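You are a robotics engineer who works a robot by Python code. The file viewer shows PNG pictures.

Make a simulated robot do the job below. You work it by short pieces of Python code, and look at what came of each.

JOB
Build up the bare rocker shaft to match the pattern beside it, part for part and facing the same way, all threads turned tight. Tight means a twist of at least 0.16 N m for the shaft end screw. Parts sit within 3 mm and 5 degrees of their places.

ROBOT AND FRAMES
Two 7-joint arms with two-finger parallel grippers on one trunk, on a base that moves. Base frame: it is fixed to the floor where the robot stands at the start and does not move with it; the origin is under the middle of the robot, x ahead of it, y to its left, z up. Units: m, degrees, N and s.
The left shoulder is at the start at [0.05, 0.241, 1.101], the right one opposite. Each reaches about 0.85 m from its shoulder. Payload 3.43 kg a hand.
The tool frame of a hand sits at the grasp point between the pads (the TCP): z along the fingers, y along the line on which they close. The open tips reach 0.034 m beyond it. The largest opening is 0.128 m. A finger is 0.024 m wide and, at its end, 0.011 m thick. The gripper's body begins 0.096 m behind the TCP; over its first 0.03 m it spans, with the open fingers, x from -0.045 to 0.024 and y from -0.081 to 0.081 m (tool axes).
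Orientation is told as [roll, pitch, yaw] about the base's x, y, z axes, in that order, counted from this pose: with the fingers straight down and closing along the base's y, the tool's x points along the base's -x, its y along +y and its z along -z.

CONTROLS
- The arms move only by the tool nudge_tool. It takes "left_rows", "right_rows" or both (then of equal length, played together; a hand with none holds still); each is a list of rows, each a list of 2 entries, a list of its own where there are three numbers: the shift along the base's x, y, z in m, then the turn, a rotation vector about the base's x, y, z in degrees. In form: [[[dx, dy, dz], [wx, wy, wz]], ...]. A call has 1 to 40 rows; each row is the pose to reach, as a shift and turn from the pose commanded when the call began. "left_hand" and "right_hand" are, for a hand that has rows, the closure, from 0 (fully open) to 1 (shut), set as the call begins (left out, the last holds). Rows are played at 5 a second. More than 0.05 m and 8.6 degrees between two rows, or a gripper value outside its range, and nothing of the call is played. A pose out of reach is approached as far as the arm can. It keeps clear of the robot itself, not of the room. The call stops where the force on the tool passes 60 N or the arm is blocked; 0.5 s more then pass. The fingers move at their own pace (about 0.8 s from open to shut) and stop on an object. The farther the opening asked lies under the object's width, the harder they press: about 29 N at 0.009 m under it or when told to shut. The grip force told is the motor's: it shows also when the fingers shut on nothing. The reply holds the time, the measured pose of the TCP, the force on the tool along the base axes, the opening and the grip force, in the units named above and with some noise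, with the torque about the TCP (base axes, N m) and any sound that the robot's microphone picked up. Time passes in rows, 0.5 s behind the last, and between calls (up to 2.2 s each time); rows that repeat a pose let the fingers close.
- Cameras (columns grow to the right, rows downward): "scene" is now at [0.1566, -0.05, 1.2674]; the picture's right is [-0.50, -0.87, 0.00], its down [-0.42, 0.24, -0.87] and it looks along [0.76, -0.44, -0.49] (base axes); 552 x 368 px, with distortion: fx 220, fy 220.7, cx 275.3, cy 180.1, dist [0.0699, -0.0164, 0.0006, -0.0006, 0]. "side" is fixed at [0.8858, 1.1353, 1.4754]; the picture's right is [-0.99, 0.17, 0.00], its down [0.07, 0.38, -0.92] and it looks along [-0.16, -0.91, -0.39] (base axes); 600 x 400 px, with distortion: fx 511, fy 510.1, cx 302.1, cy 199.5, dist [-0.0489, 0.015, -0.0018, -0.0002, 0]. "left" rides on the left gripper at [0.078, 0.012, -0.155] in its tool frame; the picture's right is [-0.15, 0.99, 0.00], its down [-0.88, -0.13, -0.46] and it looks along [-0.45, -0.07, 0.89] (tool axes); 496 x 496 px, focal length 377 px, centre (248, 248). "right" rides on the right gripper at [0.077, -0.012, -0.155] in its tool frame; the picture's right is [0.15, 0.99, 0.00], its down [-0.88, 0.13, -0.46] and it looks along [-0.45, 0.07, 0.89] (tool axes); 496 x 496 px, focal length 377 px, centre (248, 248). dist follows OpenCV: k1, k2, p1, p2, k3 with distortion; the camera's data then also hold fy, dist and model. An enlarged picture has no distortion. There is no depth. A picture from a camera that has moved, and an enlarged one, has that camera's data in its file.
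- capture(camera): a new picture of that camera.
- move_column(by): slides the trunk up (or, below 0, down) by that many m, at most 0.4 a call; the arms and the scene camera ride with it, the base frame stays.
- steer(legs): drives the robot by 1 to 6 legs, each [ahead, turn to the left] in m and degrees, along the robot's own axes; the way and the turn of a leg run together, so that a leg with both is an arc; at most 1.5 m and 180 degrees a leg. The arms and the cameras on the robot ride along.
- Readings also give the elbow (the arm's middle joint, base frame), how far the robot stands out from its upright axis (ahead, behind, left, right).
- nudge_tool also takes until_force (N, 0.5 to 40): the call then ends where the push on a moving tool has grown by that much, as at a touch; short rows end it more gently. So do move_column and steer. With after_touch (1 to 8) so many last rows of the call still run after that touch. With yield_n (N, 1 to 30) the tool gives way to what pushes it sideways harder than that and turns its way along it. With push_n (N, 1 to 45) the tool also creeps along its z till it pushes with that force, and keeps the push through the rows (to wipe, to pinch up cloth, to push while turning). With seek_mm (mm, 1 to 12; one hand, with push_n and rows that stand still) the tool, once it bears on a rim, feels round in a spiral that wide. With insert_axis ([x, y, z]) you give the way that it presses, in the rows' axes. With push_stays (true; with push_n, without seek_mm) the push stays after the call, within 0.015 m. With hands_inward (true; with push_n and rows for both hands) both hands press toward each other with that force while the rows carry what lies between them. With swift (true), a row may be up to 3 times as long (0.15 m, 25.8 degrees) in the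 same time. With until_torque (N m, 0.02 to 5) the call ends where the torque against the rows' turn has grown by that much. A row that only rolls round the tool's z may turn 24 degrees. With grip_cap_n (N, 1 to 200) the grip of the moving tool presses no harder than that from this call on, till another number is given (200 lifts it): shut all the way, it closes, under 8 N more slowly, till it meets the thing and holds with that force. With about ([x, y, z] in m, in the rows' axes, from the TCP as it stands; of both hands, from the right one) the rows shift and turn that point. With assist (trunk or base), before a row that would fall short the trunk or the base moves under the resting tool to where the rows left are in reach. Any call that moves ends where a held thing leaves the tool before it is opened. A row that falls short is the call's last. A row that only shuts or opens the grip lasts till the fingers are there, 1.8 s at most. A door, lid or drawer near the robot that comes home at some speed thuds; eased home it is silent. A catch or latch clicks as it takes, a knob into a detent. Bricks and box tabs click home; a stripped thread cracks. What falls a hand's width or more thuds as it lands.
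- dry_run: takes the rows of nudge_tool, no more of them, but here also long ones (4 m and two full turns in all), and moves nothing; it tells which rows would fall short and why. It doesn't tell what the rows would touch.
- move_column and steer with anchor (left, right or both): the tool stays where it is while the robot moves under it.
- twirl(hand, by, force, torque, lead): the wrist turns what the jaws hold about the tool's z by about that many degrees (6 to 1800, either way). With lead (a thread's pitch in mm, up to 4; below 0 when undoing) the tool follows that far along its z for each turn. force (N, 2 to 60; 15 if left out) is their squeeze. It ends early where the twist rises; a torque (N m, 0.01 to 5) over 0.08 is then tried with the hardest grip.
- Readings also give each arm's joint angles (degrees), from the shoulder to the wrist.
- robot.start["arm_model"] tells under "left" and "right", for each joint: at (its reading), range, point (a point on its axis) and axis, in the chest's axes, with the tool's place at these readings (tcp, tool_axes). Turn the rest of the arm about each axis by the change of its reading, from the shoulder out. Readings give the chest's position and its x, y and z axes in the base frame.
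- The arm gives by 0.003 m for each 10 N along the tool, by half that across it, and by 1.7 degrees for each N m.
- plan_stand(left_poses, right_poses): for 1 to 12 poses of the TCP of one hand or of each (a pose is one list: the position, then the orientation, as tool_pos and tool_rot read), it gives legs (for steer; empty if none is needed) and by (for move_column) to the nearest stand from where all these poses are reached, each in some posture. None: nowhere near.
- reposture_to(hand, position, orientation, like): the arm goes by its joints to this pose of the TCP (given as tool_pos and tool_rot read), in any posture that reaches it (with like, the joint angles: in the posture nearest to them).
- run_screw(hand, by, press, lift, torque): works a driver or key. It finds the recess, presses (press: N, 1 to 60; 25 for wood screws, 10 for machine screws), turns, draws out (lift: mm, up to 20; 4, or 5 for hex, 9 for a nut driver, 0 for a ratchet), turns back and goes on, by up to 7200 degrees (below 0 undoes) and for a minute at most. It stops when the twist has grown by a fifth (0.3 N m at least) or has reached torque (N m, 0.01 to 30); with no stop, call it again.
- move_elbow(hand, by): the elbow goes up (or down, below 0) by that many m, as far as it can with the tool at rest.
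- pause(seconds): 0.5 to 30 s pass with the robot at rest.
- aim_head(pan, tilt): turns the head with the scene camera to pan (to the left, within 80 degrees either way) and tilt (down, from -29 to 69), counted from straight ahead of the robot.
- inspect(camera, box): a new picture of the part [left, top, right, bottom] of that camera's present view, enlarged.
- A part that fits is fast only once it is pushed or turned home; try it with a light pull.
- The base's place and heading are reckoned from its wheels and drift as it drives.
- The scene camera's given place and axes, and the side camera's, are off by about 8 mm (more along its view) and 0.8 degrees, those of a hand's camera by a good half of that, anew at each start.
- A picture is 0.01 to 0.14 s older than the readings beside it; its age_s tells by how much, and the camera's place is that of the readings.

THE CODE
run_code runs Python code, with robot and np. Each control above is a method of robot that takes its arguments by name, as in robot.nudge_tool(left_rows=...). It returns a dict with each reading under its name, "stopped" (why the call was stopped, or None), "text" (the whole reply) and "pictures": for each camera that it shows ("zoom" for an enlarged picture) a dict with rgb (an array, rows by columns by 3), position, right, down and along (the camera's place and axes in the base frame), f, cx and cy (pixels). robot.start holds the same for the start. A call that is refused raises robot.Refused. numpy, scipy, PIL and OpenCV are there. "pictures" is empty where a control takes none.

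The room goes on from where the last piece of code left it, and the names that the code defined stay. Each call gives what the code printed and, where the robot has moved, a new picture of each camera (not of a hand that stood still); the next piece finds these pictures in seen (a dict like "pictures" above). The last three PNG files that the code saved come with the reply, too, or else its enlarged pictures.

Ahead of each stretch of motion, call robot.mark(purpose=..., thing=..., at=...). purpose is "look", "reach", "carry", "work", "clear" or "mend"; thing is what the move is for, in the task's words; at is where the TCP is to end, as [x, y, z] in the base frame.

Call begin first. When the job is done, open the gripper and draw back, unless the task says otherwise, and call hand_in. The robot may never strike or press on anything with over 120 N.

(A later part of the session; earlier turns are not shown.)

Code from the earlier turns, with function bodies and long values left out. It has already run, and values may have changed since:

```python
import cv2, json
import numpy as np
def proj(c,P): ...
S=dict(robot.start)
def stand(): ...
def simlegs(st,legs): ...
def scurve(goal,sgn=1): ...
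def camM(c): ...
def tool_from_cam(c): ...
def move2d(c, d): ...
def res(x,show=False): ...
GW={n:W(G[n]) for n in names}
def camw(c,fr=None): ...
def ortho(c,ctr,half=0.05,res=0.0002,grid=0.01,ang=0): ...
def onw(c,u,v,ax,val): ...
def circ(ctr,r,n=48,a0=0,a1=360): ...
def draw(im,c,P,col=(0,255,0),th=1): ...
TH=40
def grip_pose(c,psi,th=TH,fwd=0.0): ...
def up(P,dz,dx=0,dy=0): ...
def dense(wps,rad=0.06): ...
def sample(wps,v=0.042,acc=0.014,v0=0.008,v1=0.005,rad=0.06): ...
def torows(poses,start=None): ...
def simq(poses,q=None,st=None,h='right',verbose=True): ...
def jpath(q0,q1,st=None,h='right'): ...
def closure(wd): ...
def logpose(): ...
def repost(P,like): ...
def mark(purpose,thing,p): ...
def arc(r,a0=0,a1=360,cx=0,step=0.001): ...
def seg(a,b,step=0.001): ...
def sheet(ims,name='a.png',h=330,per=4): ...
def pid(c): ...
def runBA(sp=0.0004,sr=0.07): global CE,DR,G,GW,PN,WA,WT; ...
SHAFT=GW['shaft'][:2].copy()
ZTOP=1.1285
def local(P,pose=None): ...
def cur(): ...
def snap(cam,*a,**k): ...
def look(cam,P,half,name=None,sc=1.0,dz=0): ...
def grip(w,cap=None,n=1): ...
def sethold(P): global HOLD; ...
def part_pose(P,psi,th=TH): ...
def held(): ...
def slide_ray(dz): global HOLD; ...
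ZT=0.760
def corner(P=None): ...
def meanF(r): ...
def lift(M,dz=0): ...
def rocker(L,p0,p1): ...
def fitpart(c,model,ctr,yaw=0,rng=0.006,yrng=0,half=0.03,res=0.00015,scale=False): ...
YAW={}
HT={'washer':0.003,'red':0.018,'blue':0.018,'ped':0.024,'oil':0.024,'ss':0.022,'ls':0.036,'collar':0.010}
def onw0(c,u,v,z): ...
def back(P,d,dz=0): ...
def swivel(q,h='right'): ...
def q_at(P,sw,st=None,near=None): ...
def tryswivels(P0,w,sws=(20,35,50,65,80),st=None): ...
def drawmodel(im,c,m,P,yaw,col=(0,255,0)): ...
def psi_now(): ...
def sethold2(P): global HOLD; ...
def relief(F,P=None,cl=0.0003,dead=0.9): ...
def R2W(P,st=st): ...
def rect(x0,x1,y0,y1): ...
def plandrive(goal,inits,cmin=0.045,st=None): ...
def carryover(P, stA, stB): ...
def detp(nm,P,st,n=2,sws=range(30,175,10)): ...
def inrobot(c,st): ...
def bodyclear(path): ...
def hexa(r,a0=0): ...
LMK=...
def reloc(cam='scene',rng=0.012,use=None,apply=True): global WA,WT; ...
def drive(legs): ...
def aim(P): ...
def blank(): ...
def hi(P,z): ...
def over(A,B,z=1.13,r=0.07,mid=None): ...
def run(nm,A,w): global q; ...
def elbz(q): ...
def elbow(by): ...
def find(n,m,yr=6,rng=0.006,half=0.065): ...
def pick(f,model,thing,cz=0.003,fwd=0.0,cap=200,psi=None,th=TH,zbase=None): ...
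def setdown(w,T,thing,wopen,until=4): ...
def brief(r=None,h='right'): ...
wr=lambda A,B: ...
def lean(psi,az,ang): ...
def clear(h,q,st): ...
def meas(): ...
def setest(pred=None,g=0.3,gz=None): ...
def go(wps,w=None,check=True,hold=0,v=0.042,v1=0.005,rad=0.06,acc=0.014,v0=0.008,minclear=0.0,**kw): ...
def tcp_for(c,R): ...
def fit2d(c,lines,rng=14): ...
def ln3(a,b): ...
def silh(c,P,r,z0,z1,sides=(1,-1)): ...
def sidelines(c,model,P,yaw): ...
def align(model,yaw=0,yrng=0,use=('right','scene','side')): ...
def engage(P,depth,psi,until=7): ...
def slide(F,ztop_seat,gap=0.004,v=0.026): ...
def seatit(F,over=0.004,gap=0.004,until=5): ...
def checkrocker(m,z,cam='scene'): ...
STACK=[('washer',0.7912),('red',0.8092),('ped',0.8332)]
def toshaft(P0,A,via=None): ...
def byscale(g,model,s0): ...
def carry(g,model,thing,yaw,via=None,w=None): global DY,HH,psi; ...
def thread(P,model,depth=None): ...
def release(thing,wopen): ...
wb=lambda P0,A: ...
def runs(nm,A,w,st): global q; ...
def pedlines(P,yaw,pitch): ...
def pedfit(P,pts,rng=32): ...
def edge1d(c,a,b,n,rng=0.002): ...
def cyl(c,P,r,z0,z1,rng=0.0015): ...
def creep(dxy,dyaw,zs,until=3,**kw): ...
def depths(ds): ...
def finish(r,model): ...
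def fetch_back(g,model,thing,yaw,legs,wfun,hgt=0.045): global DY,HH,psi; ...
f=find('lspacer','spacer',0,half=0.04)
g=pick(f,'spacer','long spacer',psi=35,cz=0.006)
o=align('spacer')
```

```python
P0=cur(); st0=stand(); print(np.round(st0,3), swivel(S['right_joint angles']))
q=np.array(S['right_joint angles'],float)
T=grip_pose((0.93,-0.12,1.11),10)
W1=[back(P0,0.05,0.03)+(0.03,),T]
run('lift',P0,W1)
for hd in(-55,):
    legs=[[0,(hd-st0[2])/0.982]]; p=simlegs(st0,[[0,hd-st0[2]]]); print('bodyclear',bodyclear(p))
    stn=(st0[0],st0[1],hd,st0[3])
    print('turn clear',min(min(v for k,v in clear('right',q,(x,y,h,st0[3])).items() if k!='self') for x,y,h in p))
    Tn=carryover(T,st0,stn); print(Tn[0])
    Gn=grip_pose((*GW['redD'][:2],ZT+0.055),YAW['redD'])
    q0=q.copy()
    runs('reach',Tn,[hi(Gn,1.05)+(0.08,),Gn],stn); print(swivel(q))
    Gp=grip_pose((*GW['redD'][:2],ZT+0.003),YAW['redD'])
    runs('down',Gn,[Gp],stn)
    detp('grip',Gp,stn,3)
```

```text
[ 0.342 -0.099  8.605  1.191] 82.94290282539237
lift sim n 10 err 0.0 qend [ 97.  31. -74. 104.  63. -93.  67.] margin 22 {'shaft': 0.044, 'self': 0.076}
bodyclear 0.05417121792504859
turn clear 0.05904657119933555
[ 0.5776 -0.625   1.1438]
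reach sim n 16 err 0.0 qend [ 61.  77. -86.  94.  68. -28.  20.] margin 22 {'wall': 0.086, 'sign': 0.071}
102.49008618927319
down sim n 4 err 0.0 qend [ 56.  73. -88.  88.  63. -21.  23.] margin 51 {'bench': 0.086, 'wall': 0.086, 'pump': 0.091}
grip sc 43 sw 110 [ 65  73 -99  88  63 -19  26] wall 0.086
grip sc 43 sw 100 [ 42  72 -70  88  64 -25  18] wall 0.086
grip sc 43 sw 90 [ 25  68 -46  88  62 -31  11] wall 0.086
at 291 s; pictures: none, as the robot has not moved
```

```python
P0=release('long spacer',0.035); HT['spacer']=0.022
Gn=grip_pose((*GW['redD'][:2],ZT+0.055),YAW['redD'])
go([back(P0,0.05,0.03)+(0.03,),T],v1=0.012,minclear=0.02)
for m,z in STACK:
    if m in('red','blue'): checkrocker(m,z)
mark('reach','red rocker arm',grip_pose((*GW['redD'][:2],ZT+0.003),YAW['redD'])[0])
drive([[0,round((-55-stand()[2])/0.982,1)]])
```

```text
t 291.5 F [-0.9  0.6 -0.9] M [ 0.   -0.01  0.  ] w 0.0347 0.1 q [ 82  11 -87  98  48 -70  60] Z 1.1909
sim n 10 err 0.0 qend [ 97.  31. -74. 104.  63. -93.  67.] margin 22 {'shaft': 0.043, 'self': 0.075}
 t 294.0 F [-0.2 -0.2  0.7] M [-0.    0.01  0.03] w 0.0347 0.0 q [ 97  30 -74 103  63 -93  66] Z 1.191
  off mm [ 0.5  0.4 -0.1] deg [0.1 0.  0.1]
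  stack red 0.809 d [0.6 0.1] yaw 89.4 0.75
  stack blue 0.851 d [0.6 0.7] yaw 89.8 0.73
  stack blue 0.891 d [0.6 0.4] yaw 89.8 0.76
  stack red 0.933 d [-0.7  0.3] yaw 91.6 0.75
 t 297.2 F [-0.6  0.8 -0.2] M [-0.    0.05  0.01] w 0.0347 0.1 q [ 97  30 -74 103  62 -93  67] Z 1.191
 stand [  0.342  -0.099 -54.095   1.191]
at 297 s; pictures: scene, right, left, side, 874_zoom.png, 876_zoom.png, 878_zoom.png
```

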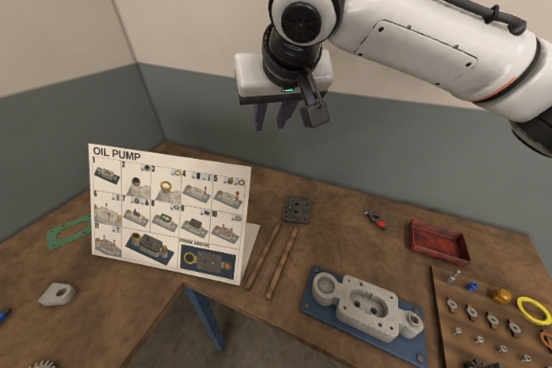

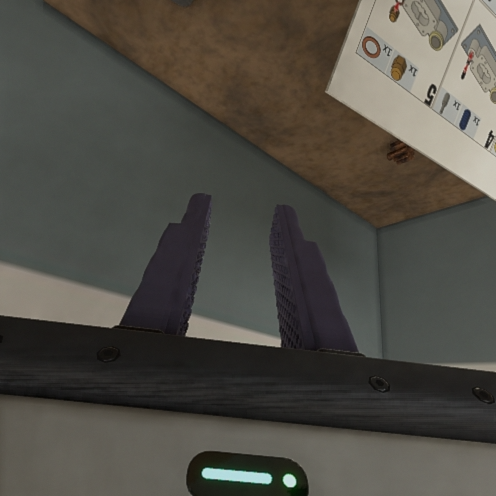

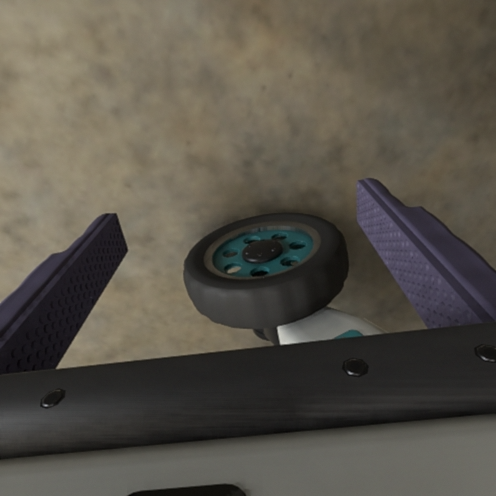

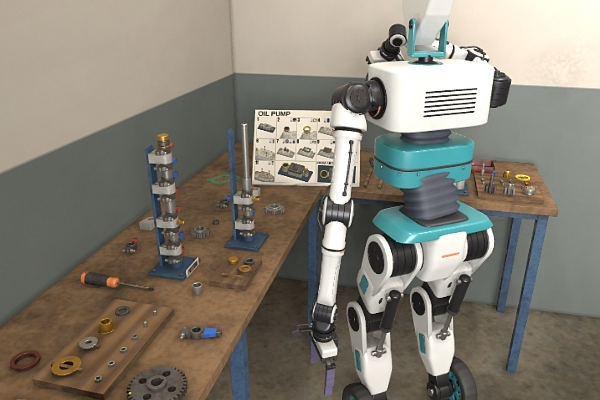

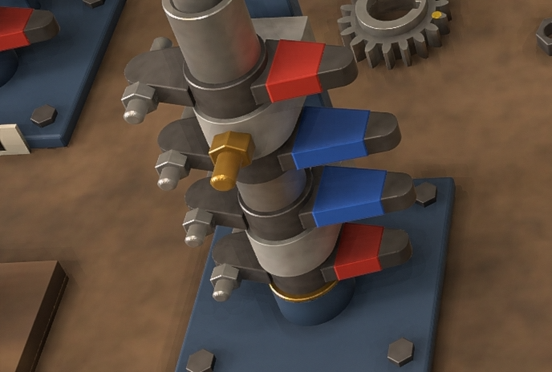

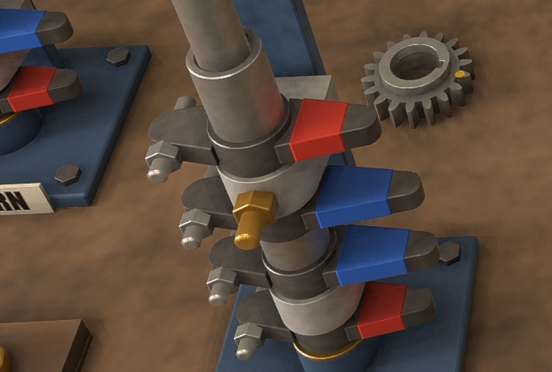

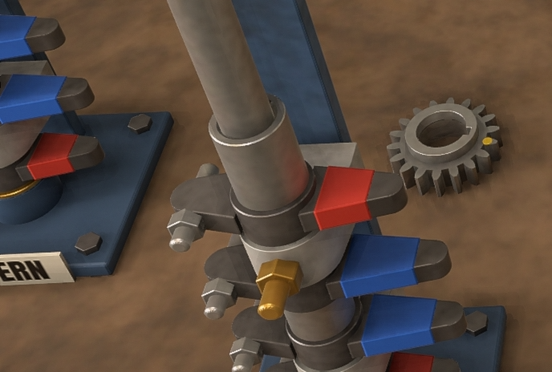

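```python
c=look('scene',GW['redD'],0.06,None,2); fs=fitpart(c,'red',GW['redD'],YAW['redD'],0.014,6); print(fs['p'],fs['d'],fs['yaw'],fs['score'])
im0=fs['im']
if fs['score']>0.6:
    GW['redD']=fs['p']; YAW['redD']=fs['yaw']
Gn=grip_pose((*GW['redD'][:2],ZT+0.055),YAW['redD'])
P0=cur(); q=np.array(S['right_joint angles'],float)
run('reach',P0,[hi(Gn,1.05)+(0.08,),Gn])
sheet([im0,c['rgb']])
```

```text
[ 0.3086 -0.8122  0.778 ] [13.5413  0.0349] -51.54262680912168 0.36997930365442466
reach sim n 17 err 0.0 qend [ 61.  79. -86.  95.  68. -27.  20.] margin 22 {'wall': 0.086, 'sign': 0.063}
at 297 s; pictures: a.png
```

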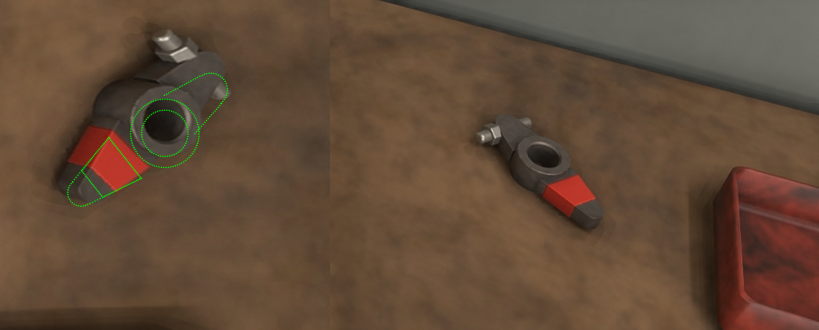

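```python
fs=fitpart(c,'red',GW['redD']+[0.018,0,0],YAW['redD'],0.009,6); print(fs['p'],fs['d'],fs['yaw'],fs['score']); im0=fs['im']
assert fs['score']>0.6
GW['redD']=fs['p']; YAW['redD']=fs['yaw']
Gn=grip_pose((*GW['redD'][:2],ZT+0.055),YAW['redD'])
mark('reach','red rocker arm',grip_pose((*GW['redD'][:2],ZT+0.003),YAW['redD'])[0])
go([hi(Gn,1.03)+(0.09,),Gn],w=0.046,minclear=0.03)
f=find('redD','red',rng=0.01); sheet([im0,f['im']])
```

```text
[ 0.314  -0.8132  0.778 ] [ 0.9565 -1.0258] -43.75605354387601 0.720534381670482
sim n 16 err 0.0 qend [ 60.  76. -84.  93.  71. -28.  15.] margin 23 {'wall': 0.085, 'sign': 0.062}
 t 300.8 F [ 0.2 -0.   0.4] M [ 0.02  0.03 -0.02] w 0.0458 0.0 q [ 60  77 -85  94  72 -28  14] Z 1.191
  off mm [-1.3  0.9 -0.3] deg [ 0.1 -0.   0.1]
redD [ 0.3175 -0.8143  0.778 ] d [ 3.5 -1.1] yaw -42.8 score 0.71
at 301 s; pictures: scene, right, side, a.png
```

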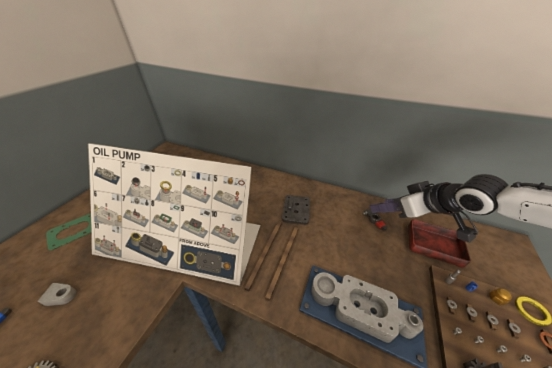

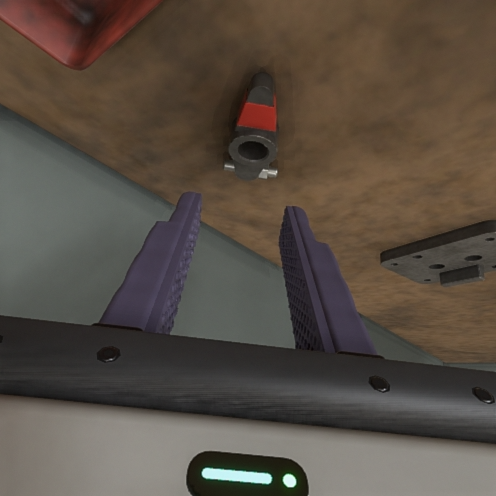

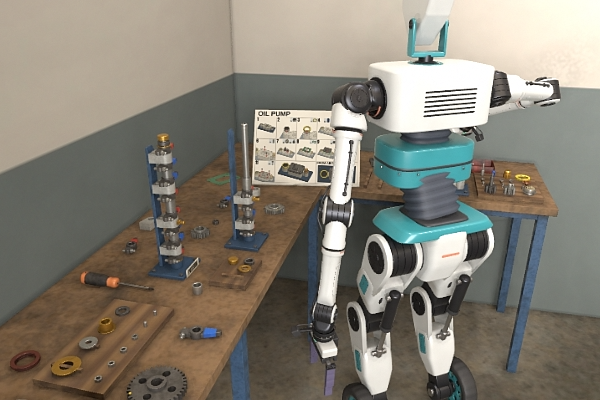

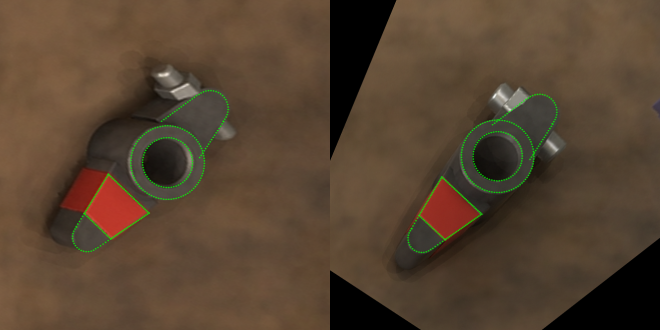

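```python
g=pick(f,'red','red rocker arm')
st0=stand(); print(np.round(st0,3), swivel(S['right_joint angles']))
HH=HT['red']; psi=90-g['dy']
for hd in(21,):
    legs=[[0,hd-st0[2]]]; p=simlegs(st0,legs); print('bodyclear',bodyclear(p))
    stn=(st0[0],st0[1],hd,st0[3]); A=part_pose((*SHAFT,ZTOP+HH+0.045),psi); AC=carryover(A,stn,st0); print(AC[0])
    q=np.array(S['right_joint angles'],float); P0=cur()
    run('lift',P0,[up(P0,0.2)+(0.1,),AC]); print(swivel(q))
    print('turn clear',min(min(v for k,v in clear('right',q,(x,y,h,st0[3])).items() if k!='self') for x,y,h in p))
    runs('down',A,[part_pose((*SHAFT,0.9872),psi)],stn); print(swivel(q))
```

```text
sim n 4 err 0.0 qend [ 57.  71. -87.  86.  70. -21.  14.] margin 53 {'bench': 0.086, 'wall': 0.084, 'pump': 0.099}
 t 302.1 F [ 0.4 -0.9 -1. ] M [0.03 0.01 0.  ] w 0.0458 0.1 q [ 56  72 -86  86  70 -21  15] Z 1.191
  off mm [ 0.4  0.  -0.2] deg [ 0.1 -0.  -0.1]
 t 303.1 F [0.9 0.4 0.3] M [-0.   -0.04 -0.04] w 0.0294 28.8 q [ 56  72 -86  87  69 -22  15] Z 1.191
held at [-2.6 -0.7 15.5] yaw -43.7 psi -42.9 score 0.67
[  0.342  -0.099 -54.195   1.191] 105.06735312751991
bodyclear 0.05275848585609144
[ 0.6368 -0.5513  1.2098]
lift sim n 19 err 0.0 qend [ 99.  29. -66.  82. 103. -80. -12.] margin 35 {'wall': 0.084, 'sign': 0.081}
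72.77075744407729
turn clear 0.13194077442337404
down sim n 8 err 0.0 qend [ 78.  36. -75.  95.  90. -60. -14.] margin 36 {'shaft': 0.027}
77.19791737386517
at 303 s; pictures: scene, right, side, a.png
```

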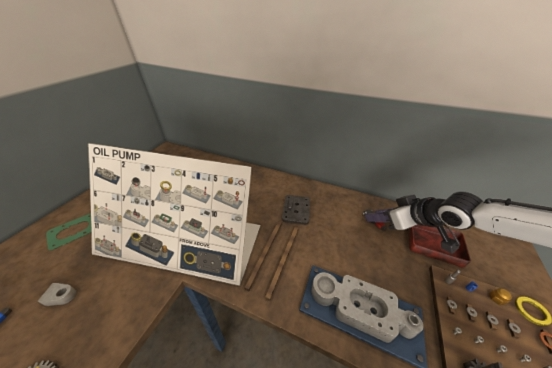

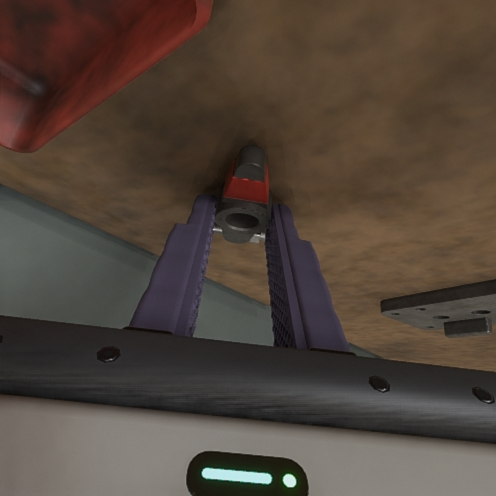

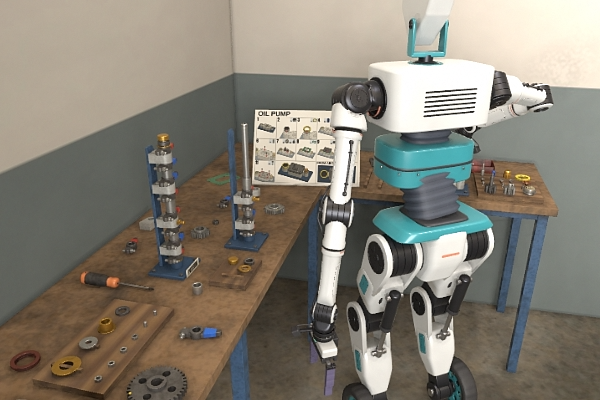

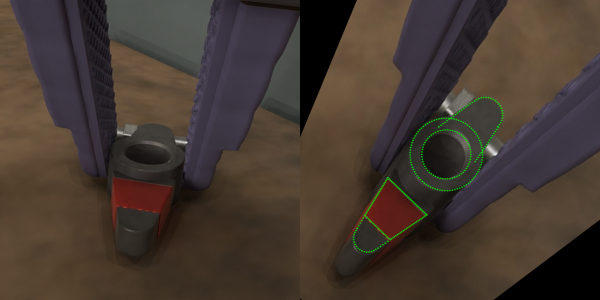

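```python
HR=HOLD.copy()
def seqtest(stn,qstart=None):
    global q
    print('== stand',stn,'body',round(bodyclear(np.array([stn[:3]])),3))
    A=grip_pose((*SHAFT,ZTOP+0.03),90); q=q_at(A,95,stn,[99,29,-66,82,103,-80,-12])
    B=grip_pose((*SHAFT,0.972),90); runs('red down',A,[B],stn)
    Gp=grip_pose((*GW['pedB'][:2],ZT+0.003),YAW['pedB']); Gn=up(Gp,0.055)
    runs('to ped',B,[back(B,0.05,0.03)+(0.03,),hi(Gn,0.98)+(0.06,),Gn,Gp],stn); print('   sw',round(swivel(q)))
    A=grip_pose((*SHAFT,ZTOP+0.02),0); runs('ped up',Gp,[up(Gp,0.16)+(0.08,),up(A,0.035,0.01,-0.07)+(0.05,),A],stn); print('   sw',round(swivel(q)))
    B=grip_pose((*SHAFT,0.99),0); runs('ped down',A,[B],stn)
    Gp=grip_pose((*GW['blue3'][:2],ZT+0.003),YAW['blue3']); Gn=up(Gp,0.055)
    runs('to blue',B,[back(B,0.05,0.03)+(0.03,),up(back(B,0.05,0.03),0,0,-0.12)+(0.05,),hi(Gn,0.95)+(0.06,),Gn,Gp],stn); print('   sw',round(swivel(q)))
    A=grip_pose((*SHAFT,ZTOP+0.02),90); runs('blue up',Gp,[up(Gp,0.16)+(0.08,),up(A,0.035,0.02,-0.09)+(0.05,),A],stn); print('   sw',round(swivel(q)))
    B=grip_pose((*SHAFT,1.014),90); runs('blue down',A,[B],stn)
for stn in[(0.342,-0.099,21,1.191),(0.38,-0.09,21,1.191),(0.37,-0.01,23,1.191),(0.38,-0.05,25,1.191)]: seqtest(stn)
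```

```text
== stand (0.342, -0.099, 21, 1.191) body 0.053
red down sim n 8 err 0.0 qend [  98.   37. -102.   96.  106.  -44.  -16.] margin 45 {'shaft': 0.03}
to ped sim n 18 err 0.0 qend [  82.   73. -123.  108.   19.  -32.   84.] margin 21 {'bench': 0.086, 'sign': 0.055, 'shaft': 0.042}
   sw 116
ped up sim n 18 err 0.0 qend [123.   5. -98.  86.  84. -95.  98.] margin 16 {'sign': 0.063, 'self': 0.045}
   sw 116
ped down sim n 7 err 0.0 qend [ 110.    4. -109.   95.   71.  -86.  114.] margin 21 {'shaft': 0.036, 'self': 0.046}
to blue sim n 22 err 0.0 qend [  70.   32. -100.   21.  147.  -69. -102.] margin 14 {'bench': 0.086, 'sign': 0.065, 'shaft': 0.049, 'self': 0.047}
   sw 108
blue up sim n 17 err 0.0 qend [ 122.   32. -106.   86.  130.  -56.  -22.] margin 18 {'sign': 0.071}
   sw 107
blue down sim n 7 err 0.0 qend [ 112.   34. -114.   95.  121.  -40.  -21.] margin 33 {'shaft': 0.041}
== stand (0.38, -0.09, 21, 1.191) body 0.062
red down sim n 8 err 0.0 qend [  99.   40. -103.  105.  100.  -42.   -7.] margin 39 {'shaft': 0.03}
to ped sim n 18 err 0.0 qend [  84.   78. -128.  115.   12.  -35.   89.] margin 13 {'bench': 0.086, 'sign': 0.055, 'shaft': 0.042}
   sw 117
ped up sim n 18 err 0.0 qend [125.   5. -95.  92.  86. -98. 104.] margin 8 {'sign': 0.063, 'self': 0.046}
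   sw 117
ped down sim n 7 err 0.0 qend [ 112.    3. -108.  102.   73.  -89.  120.] margin 18 {'shaft': 0.036, 'self': 0.046}
to blue sim n 22 err 0.0 qend [  73.   46. -107.   49.  148.  -56.  -96.] margin 6 {'bench': 0.086, 'sign': 0.065, 'shaft': 0.049, 'self': 0.043}
   sw 113
blue up sim n 17 err 0.0 qend [ 128.   35. -109.   96.  131.  -52.  -16.] margin 17 {'sign': 0.071}
   sw 110
blue down sim n 7 err 0.0 qend [ 118.   36. -119.  105.  119.  -35.  -14.] margin 28 {'shaft': 0.041}
== stand (0.37, -0.01, 23, 1.191) body 0.142
red down sim n 8 err 0.0 qend [ 107.   56. -112.  114.  108.  -41.  -18.] margin 30 {'shaft': 0.03}
to ped sim n 18 err 0.0 qend [ 104.   92. -147.  109.   20.  -21.   72.] margin 0 {'bench': 0.086, 'sign': 0.055, 'shaft': 0.042}
   sw 119
ped up sim n 18 err 0.0 qend [ 124.   22.  -92.  110.   85. -102.  105.] margin 4 {'sign': 0.063, 'self': 0.085}
   sw 110
ped down sim n 7 err 0.0 qend [ 109.   21. -106.  119.   67.  -94.  121.] margin 13 {'shaft': 0.036, 'self': 0.085}
to blue sim n 22 err 0.0131 qend [  64.   53.  -88.   40.  138.  -68. -102.] margin 0 {'bench': 0.086, 'sign': 0.065, 'shaft': 0.049, 'self': 0.054}
   sw 103
blue up sim n 17 err 0.0 qend [110.  53. -84. 104. 116. -69. -12.] margin 26 {'sign': 0.071}
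   sw 85
blue down sim n 7 err 0.0 qend [ 97.  58. -92. 113. 104. -54. -14.] margin 31 {'shaft': 0.041}
== stand (0.38, -0.05, 25, 1.191) body 0.102
red down sim n 8 err 0.0 qend [ 105.   53. -109.  114.  101.  -40.   -9.] margin 30 {'shaft': 0.03}
to ped sim n 18 err 0.0 qend [ 102.   91. -147.  115.   11.  -28.   83.] margin 0 {'bench': 0.086, 'sign': 0.055, 'shaft': 0.042}
   sw 119
ped up sim n 18 err 0.0 qend [ 124.   17.  -94.  105.   86. -102.  108.] margin 3 {'sign': 0.063, 'self': 0.072}
   sw 113
ped down sim n 7 err 0.0 qend [ 110.   15. -107.  114.   70.  -94.  124.] margin 14 {'shaft': 0.036, 'self': 0.072}
to blue sim n 22 err 0.0081 qend [ 63.  57. -88.  52. 137. -60. -95.] margin 0 {'bench': 0.086, 'sign': 0.065, 'shaft': 0.049, 'self': 0.05}
   sw 103
blue up sim n 17 err 0.0 qend [109.  50. -83. 105. 113. -68.  -6.] margin 28 {'sign': 0.071}
   sw 86
blue down sim n 7 err 0.0 qend [ 97.  54. -91. 114. 100. -53.  -7.] margin 30 {'shaft': 0.041}
at 303 s; pictures: none, as the robot has not moved
```

```python
HOLD=HR.copy()
legs=[[0.012,75.0]]
fetch_back(g,'red','red rocker arm',90,legs,lambda P0,AC:[up(P0,0.2)+(0.1,),AC])
print(psi,psi_now(),swivel(S['right_joint angles']))
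```

```text
sim n 19 err 0.0 qend [ 99.  28. -66.  84. 103. -80. -10.] margin 35 {'wall': 0.084, 'sign': 0.08}
 t 307.4 F [ 0.2  0.4 -1.7] M [ 0.01 -0.02 -0.01] w 0.0294 29.0 q [ 99  29 -66  85 103 -79 -10] Z 1.1908
  off mm [ 0.6 -0.1 -0.6] deg [-0.2 -0.1 -0. ]
 t 311.1 F [ 0.2  0.4 -2.2] M [-0.04 -0.02 -0.01] w 0.0294 28.8 q [ 99  29 -66  85 103 -79 -10] Z 1.1908
 stand [ 0.355 -0.104 20.105  1.191]
reloc turn -0.05 shift at shaft mm [ 0.2 -1.1] {'shaft': 0.7, 'sFL': 0.5, 'sFR': 0.4, 'sBL': 9.9, 'pFR': 0.4, 'pBR': 0.7, 'gear': 0.1, 'spacer1': 0.6, 'collar': 0.3, 'w2': 0.4}
 stand [ 0.355 -0.104 20.054  1.191]
 held [0.86   0.0693 1.189 ]
90.75896771118033 89.40458365403133 73.30730484950584
at 311 s; pictures: scene, right, left, side, 921_zoom.png, 923_zoom.png, 925_zoom.png
```

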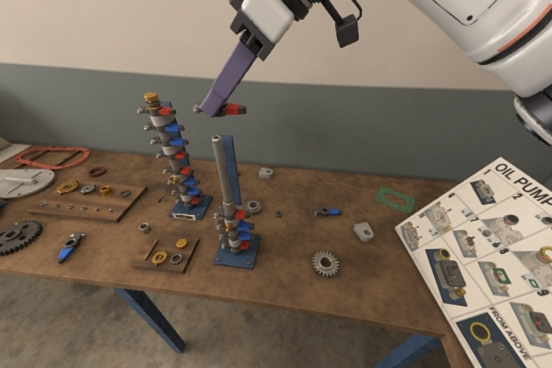

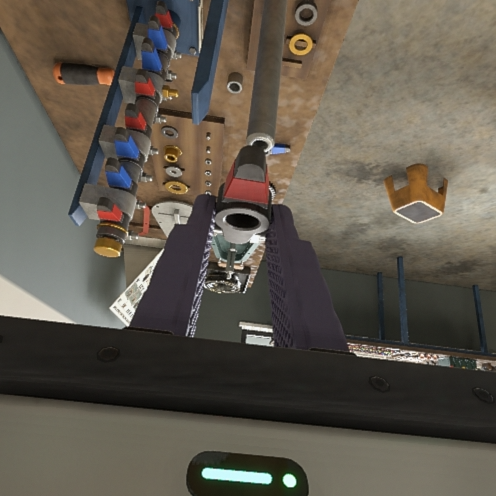

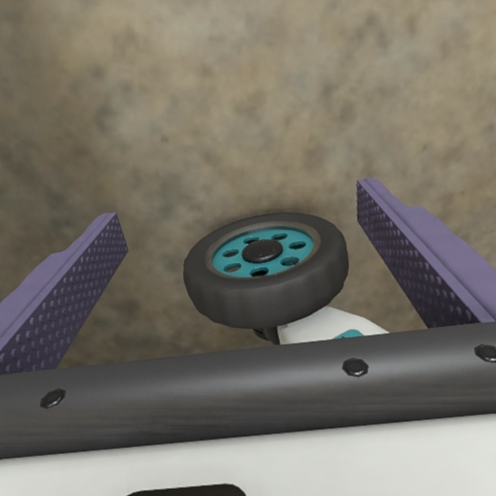

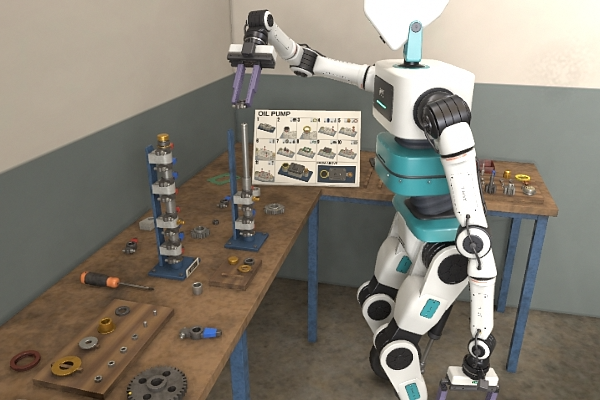

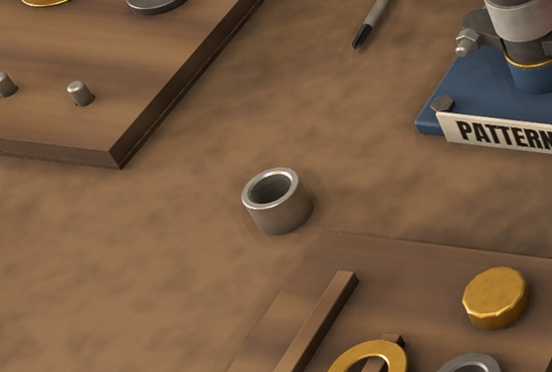

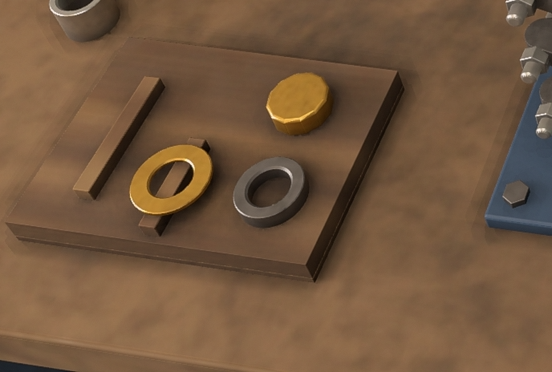

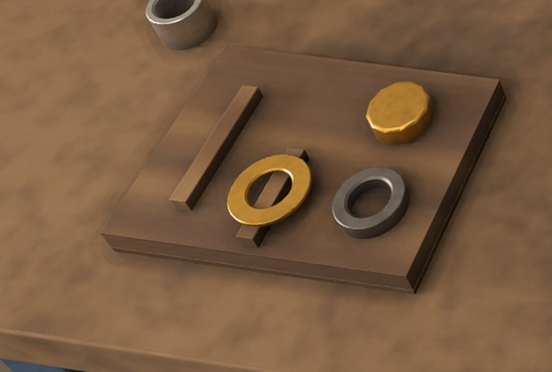

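```python
A=part_pose((*SHAFT,ZTOP+HH+0.014),psi)
go([up(A,0.012)+(0.008,),A],v=0.014,minclear=0.02)
o=align('red',90,4)
print(held().round(4),o['right']['yaw'],psi_now())
```

```text
sim n 3 err 0.0 qend [ 96.  29. -67.  87. 101. -76. -10.] margin 37 {}
 t 312.1 F [ 0.  -0.3 -2.3] M [-0.01  0.02  0.03] w 0.0294 29.1 q [ 96  28 -67  86 101 -77 -10] Z 1.1908
  off mm [0.4 0.1 0.3] deg [-0.   0.   0.1]
  right part d [0.5 0.2] shaft d [3.7 4.2] yaw 90.0 sc 0.84 0.57
  scene part d [1.9 1.2] shaft d [-0.2  0.1] yaw 89.5 sc 0.49 0.95
 side px [-9.7  1.6] sc 0.5 0.64
 tri - model mm [ 1.3  1.  -0.1] res [0.0009, 0.0004, 0.0007] part-shaft [1.7 1.1]
[0.8546 0.0801 1.1608] 89.96637778251886 90.81991230083835
at 312 s; pictures: scene, right, side, a.png
```

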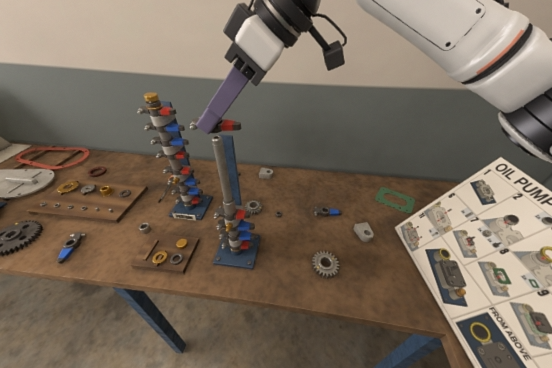

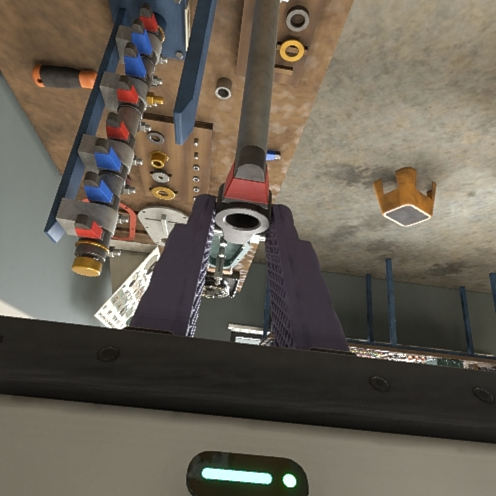

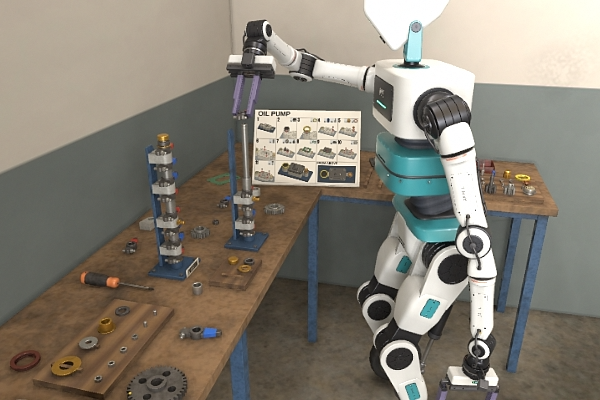

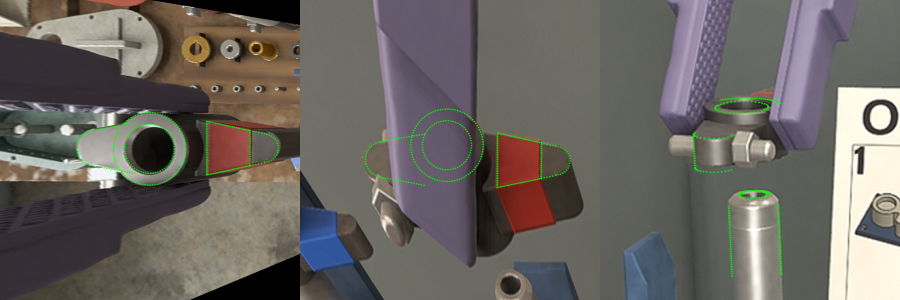

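```python
c=look('right',(*SHAFT,ZTOP-0.03),0.06,None,2)
for z0,z1 in((ZTOP-0.05,ZTOP-0.025),(ZTOP-0.08,ZTOP-0.05),(ZTOP-0.12,ZTOP-0.08)): print(cyl(c,np.r_[SHAFT,ZTOP],0.009,z0,z1,0.0025))
print(held()-np.r_[SHAFT,ZTOP], o['right']['p']-np.r_[SHAFT,ZTOP])
c2=look('side',(held()+np.r_[SHAFT,ZTOP])/2,0.03,None,2)
print('side shaft',cyl(c2,np.r_[SHAFT,ZTOP],0.009,ZTOP-0.03,ZTOP-0.006,0.002))
im=c2['rgb'].copy(); cw=camw(c2)
for P_,r_ in((held(),0.0095),(np.r_[SHAFT,ZTOP],0.005)):
    for u in proj(cw,circ(P_,r_,40)): cv2.circle(im,(int(u[0]*16),int(u[1]*16)),10,(0,255,0),-1,cv2.LINE_AA,4)
m=proj(cw,(held()+np.r_[SHAFT,ZTOP])/2).astype(int)
sheet([im[max(m[1]-230,0):m[1]+230,max(m[0]-230,0):m[0]+230],c['rgb']],h=500)
```

```text
(np.float64(0.3), np.float64(17.9), array([-1.  , -0.06]))
(np.float64(0.23), np.float64(17.85), array([-1.  , -0.06]))
(np.float64(0.3), np.float64(18.1), array([-1.  , -0.06]))
[0.0004 0.0001 0.0323] [0.0008 0.0003 0.0323]
side shaft (np.float64(-0.63), np.float64(16.55), array([0.94, 0.35]))
at 312 s; pictures: a.png
```

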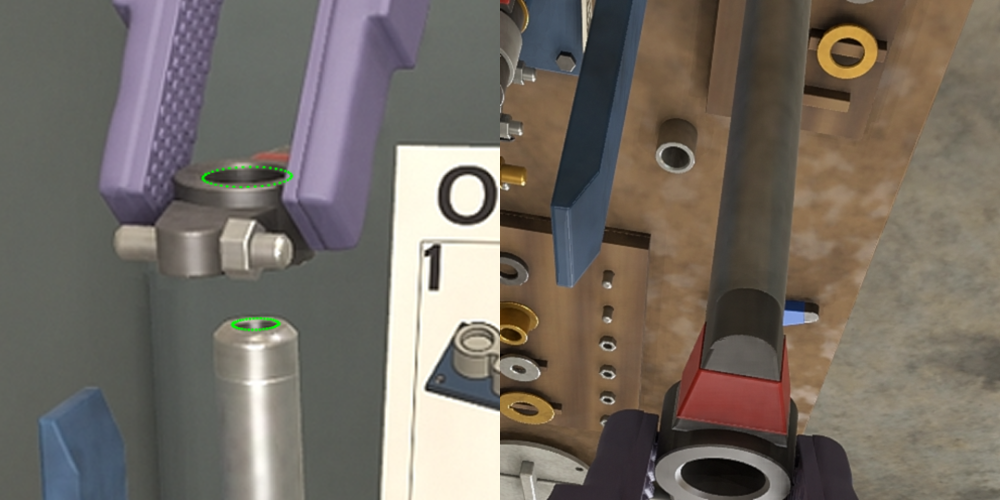

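```python
P=np.r_[SHAFT+[0.0011,0.0005],held()[2]]
psi=psi_now()+(90-o['right']['yaw'])
r=thread(P,'red'); print(STACK[-1])
g_=checkrocker('red',STACK[-1][1]) if r else None
```

```text
sim n 7 err 0.0 qend [ 92.  30. -68.  90.  99. -73. -10.] margin 39 {}
 t 314.0 F [ 1.9  0.3 -0.7] M [-0.   -0.1  -0.02] w 0.0294 29.2 q [ 92  30 -68  90  99 -74 -10] Z 1.1908
  off mm [ 0.3 -0.2 -0.1] deg [-0. -0.  0.]
  meanF [ 2.1 -0.1 -1.6] part [0.8546 0.0798 1.1264]
sim n 9 err 0.0 qend [ 78.  34. -74.  96.  89. -61. -12.] margin 42 {'shaft': 0.027}
 t 316.4 F [ 2.4  0.  -1.3] M [ 0.03 -0.06 -0.04] w 0.0294 28.7 q [ 77  33 -72  96  88 -62 -13] Z 1.1908
  off mm [ 0.4  0.1 -0.4] deg [ 0. -0. -0.]
  meanF [ 2.4 -0.3 -1.7] part [0.8555 0.0799 0.9908]
stopped: stopped in row 4 (right hand): the force on the tool changed by as much as was asked; the commanded pose now l []
 t 317.8 F [-0.2  0.5  0. ] M [-0.02 -0.05  0.  ] w 0.0294 28.9 q [ 76  33 -72  96  88 -62 -13] Z 1.1908
  off mm [-0.4  0.1  5.6] deg [-0.   0.   0.1]
  part [0.8555 0.0799 0.9888]
  expected 0.9872
('red', 0.9872)
  stack red 0.987 d [0.4 0.3] yaw 90.2 0.58
at 318 s; pictures: scene, right, side, 950_zoom.png
```

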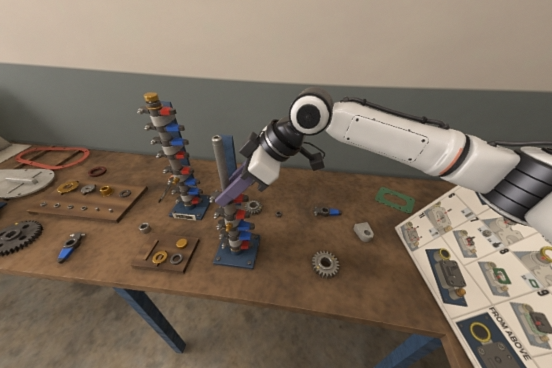

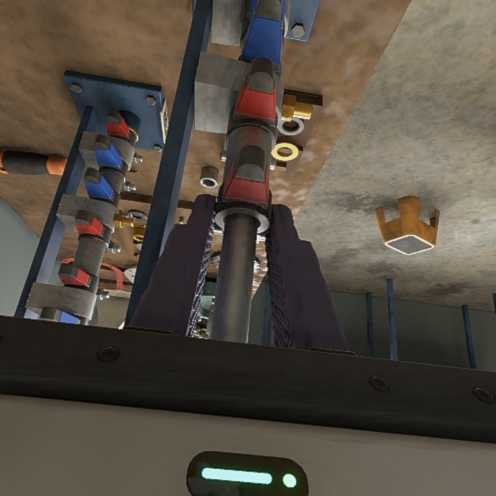

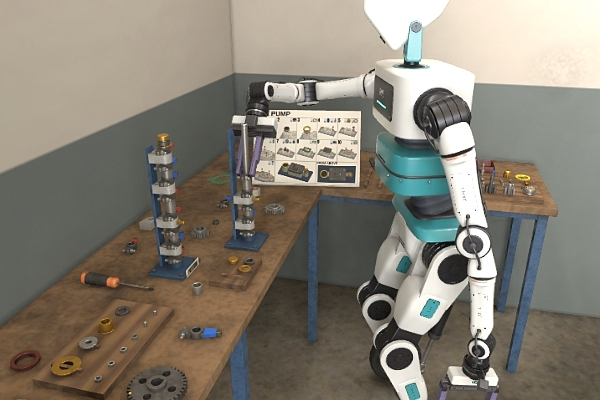

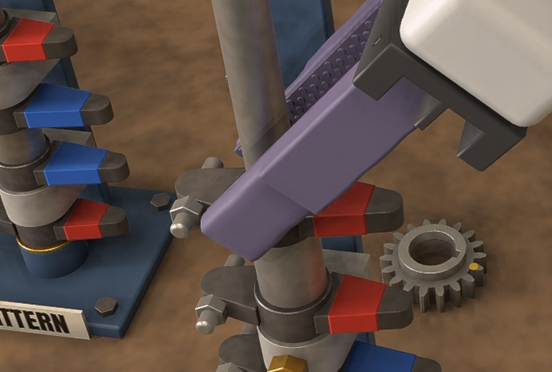

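```python
c=look('scene',GW['pedB'],0.05,None,2); fs=fitpart(c,'ped',GW['pedB'],YAW['pedB'],0.006,6); print(fs['p'],fs['d'],fs['yaw'],fs['score'])
B=cur(); stn=stand(); print(swivel(S['right_joint angles']))
for sw in(None,90,100):
    q=np.array(S['right_joint angles'],float) if sw is None else q_at(B,sw)
    Gp=grip_pose((*GW['pedB'][:2],ZT+0.003),YAW['pedB']); Gn=up(Gp,0.055)
    runs('to ped',B,[back(B,0.05,0.03)+(0.03,),hi(Gn,0.98)+(0.06,),Gn,Gp],stn); print('   sw',round(swivel(q)))
    A=grip_pose((*SHAFT,ZTOP+0.02),0); runs('ped up',Gp,[up(Gp,0.16)+(0.08,),up(A,0.035,0.01,-0.07)+(0.05,),A],stn); print('   sw',round(swivel(q)))
    B2=grip_pose((*SHAFT,0.99),0); runs('ped down',A,[B2],stn)
    Gp=grip_pose((*GW['blue3'][:2],ZT+0.003),YAW['blue3']); Gn=up(Gp,0.055)
    runs('to blue',B2,[back(B2,0.05,0.03)+(0.03,),up(back(B2,0.05,0.03),0,0,-0.12)+(0.05,),hi(Gn,0.95)+(0.06,),Gn,Gp],stn); print('   sw',round(swivel(q)))
sheet([fs['im']])
```

```text
[ 0.9566 -0.2903  0.7848] [-0.5741 -0.8873] 19.272839544291166 0.8844894670570413
74.87429248836945
to ped sim n 18 err 0.0 qend [ 48.  75. -83. 110.  24. -38.  69.] margin 19 {'bench': 0.086, 'sign': 0.035, 'shaft': 0.04}
   sw 103
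ped up sim n 18 err 0.0 qend [ 107.    2.  -77.   85.   65. -112.   94.] margin 0 {'sign': 0.041, 'self': 0.049}
   sw 92
ped down sim n 7 err 0.0 qend [  92.    4.  -90.   94.   54. -103.  106.] margin 4 {'shaft': 0.036, 'self': 0.051}
to blue sim n 22 err 0.0 qend [ 65.  36. -79.  31. 126. -67. -94.] margin 1 {'bench': 0.086, 'sign': 0.065, 'shaft': 0.049, 'self': 0.056}
   sw 89
to ped sim n 18 err 0.0 qend [  69.   74. -108.  110.   20.  -36.   78.] margin 19 {'bench': 0.086, 'sign': 0.055, 'shaft': 0.04}
   sw 110
ped up sim n 18 err 0.0 qend [ 114.    3.  -86.   85.   74. -105.   97.] margin 8 {'sign': 0.063, 'self': 0.046}
   sw 103
ped down sim n 7 err 0.0 qend [100.   3. -98.  94.  62. -96. 110.] margin 11 {'shaft': 0.036, 'self': 0.047}
to blue sim n 22 err 0.0 qend [ 68.  36. -90.  31. 136. -65. -96.] margin 10 {'bench': 0.086, 'sign': 0.065, 'shaft': 0.049, 'self': 0.053}
   sw 98
to ped sim n 18 err 0.0 qend [  83.   72. -124.  110.   17.  -34.   86.] margin 19 {'bench': 0.086, 'sign': 0.055, 'shaft': 0.04}
   sw 116
ped up sim n 18 err 0.0 qend [124.   2. -98.  85.  85. -95.  99.] margin 15 {'sign': 0.063, 'self': 0.04}
   sw 118
ped down sim n 7 err 0.0 qend [ 111.    1. -109.   94.   73.  -85.  115.] margin 21 {'shaft': 0.036, 'self': 0.04}
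to blue sim n 22 err 0.0 qend [  71.   36. -101.   31.  146.  -64.  -98.] margin 13 {'bench': 0.086, 'sign': 0.065, 'shaft': 0.049, 'self': 0.04}
   sw 108
at 318 s; pictures: a.png
```

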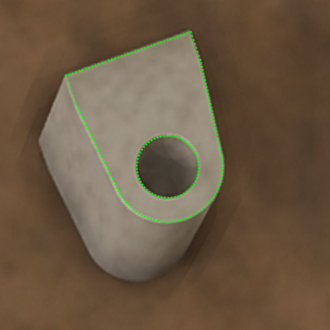

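```python
GW['pedB']=fs['p']; YAW['pedB']=fs['yaw']
B=release('red rocker arm',0.0365)
Gp=grip_pose((*GW['pedB'][:2],ZT+0.003),YAW['pedB']); Gn=up(Gp,0.055)
mark('reach','pedestal',Gp[0])
by=elbz(q_at(B,96))-elbz(S['right_joint angles']); print(by); elbow(round(float(by),3))
B=cur()
go([back(B,0.05,0.03)+(0.03,),up(back(B,0.09,0.03),0,0.02,0)],v1=0.03,minclear=0.02) if False else None
go([back(B,0.05,0.03)+(0.03,),hi(Gn,0.98)+(0.06,),Gn],minclear=0.03)
checkrocker('red',0.9872)
grip(0.054) if False else None
f=find('pedB','ped')
```

```text
t 318.6 F [ 0.1  0.5 -0.7] M [ 0.03  0.01 -0.03] w 0.0364 0.1 q [ 76  33 -72  96  88 -62 -13] Z 1.1908
0.07745091063081887
 t 319.8 F [-0.4 -0.8  0.2] M [0.03 0.01 0.02] w 0.0364 0.0 q [ 94  35 -96  96 102 -47 -14] Z 1.1908
  swivel 95
sim n 17 err 0.0 qend [  84.   79. -115.  116.   31.  -40.   71.] margin 19 {'sign': 0.08, 'shaft': 0.039}
 t 323.6 F [0.3 0.  0.6] M [-0.01 -0.02 -0.02] w 0.0364 0.0 q [  82   79 -113  116   31  -40   70] Z 1.1908
  off mm [-0.1  0.5  0.3] deg [-0.1 -0.   0. ]
  stack red 0.987 d [-0.   0.3] yaw 90.7 0.76
pedB [ 0.957  -0.2903  0.7848] d [ 0.5 -0. ] yaw 19.3 score 0.93
at 324 s; pictures: scene, right, side, a.png
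```

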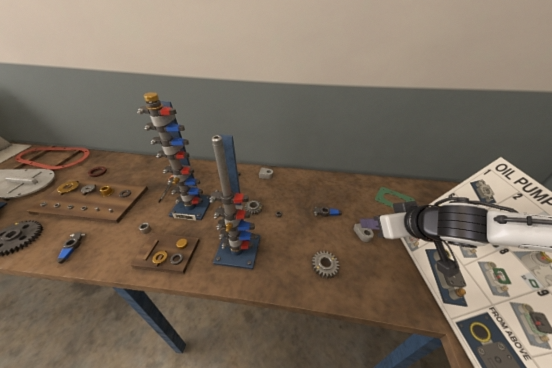

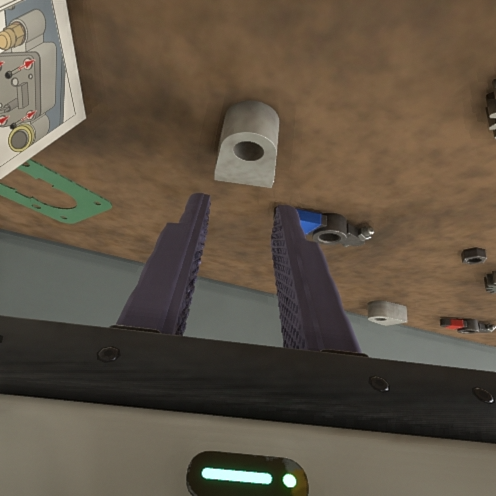

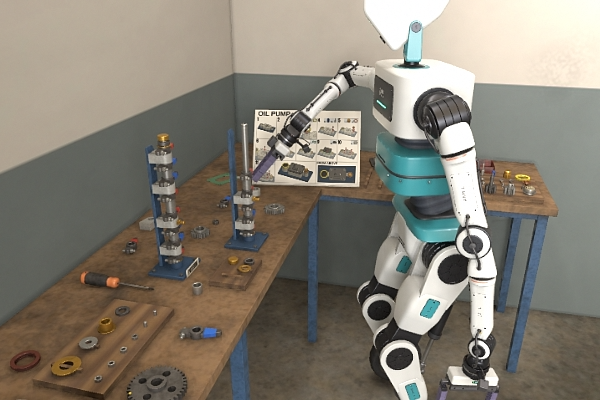

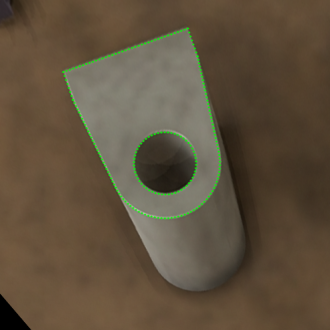

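```python
def pick(f,model,thing,cz=0.003,fwd=0.0,cap=200,psi=None,th=TH,zbase=None,w=None):
    psi=f['yaw'] if psi is None else psi
    Gp=grip_pose((*f['p'][:2],(ZT if zbase is None else zbase)+cz),psi,th,fwd); mark('reach',thing,Gp[0]); P0=cur()
    r=go([up(Gp,0.6*(P0[0][2]-Gp[0][2]))+(0.01,),Gp],w=w,v=0.018 if w is None else 0.009,v0=0.008 if w is None else 0.003,v1=0.003,minclear=0.01)
    if r['stopped'] or np.linalg.norm(S['right_contact_force'])>5: print('CONTACT'); return None
    grip(0,cap=cap)
    c=look('right',f['p'],0.06,None,2); g=fitpart(c,model,f['p'],f['yaw'],0.004,5 if model in('red','blue','ped') else 0)
    print('held at',local(g['p']) if th>3 else (g['p']-cur()[0]).round(4),'yaw',round(g['yaw'],1),'psi',round(psi_now(),1),'score',round(g['score'],2)); sethold(g['p']); g['dy']=g['yaw']-psi_now(); sheet([cv2.flip(c['rgb'],-1),g['im']],h=300); return g
g=pick(f,'ped','pedestal',fwd=-0.002,w=0.054)
```

```text
sim n 7 err 0.0 qend [  74.   74. -114.  110.   19.  -36.   82.] margin 28 {'bench': 0.086, 'sign': 0.055}
 t 325.5 F [ 0.5 -0.4  0.3] M [ 0.02  0.03 -0.01] w 0.0543 0.0 q [  72   74 -112  110   19  -36   81] Z 1.1908
  off mm [ 0.2 -0.1 -0.1] deg [-0. -0. -0.]
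 t 326.4 F [-0.  -0.4  0.5] M [ 0.03  0.01 -0.03] w 0.0356 28.7 q [  72   74 -112  110   19  -36   81] Z 1.1908
held at [ 1.2 -0.2 21.9] yaw 19.6 psi 19.2 score 0.96
at 326 s; pictures: scene, right, side, a.png
```

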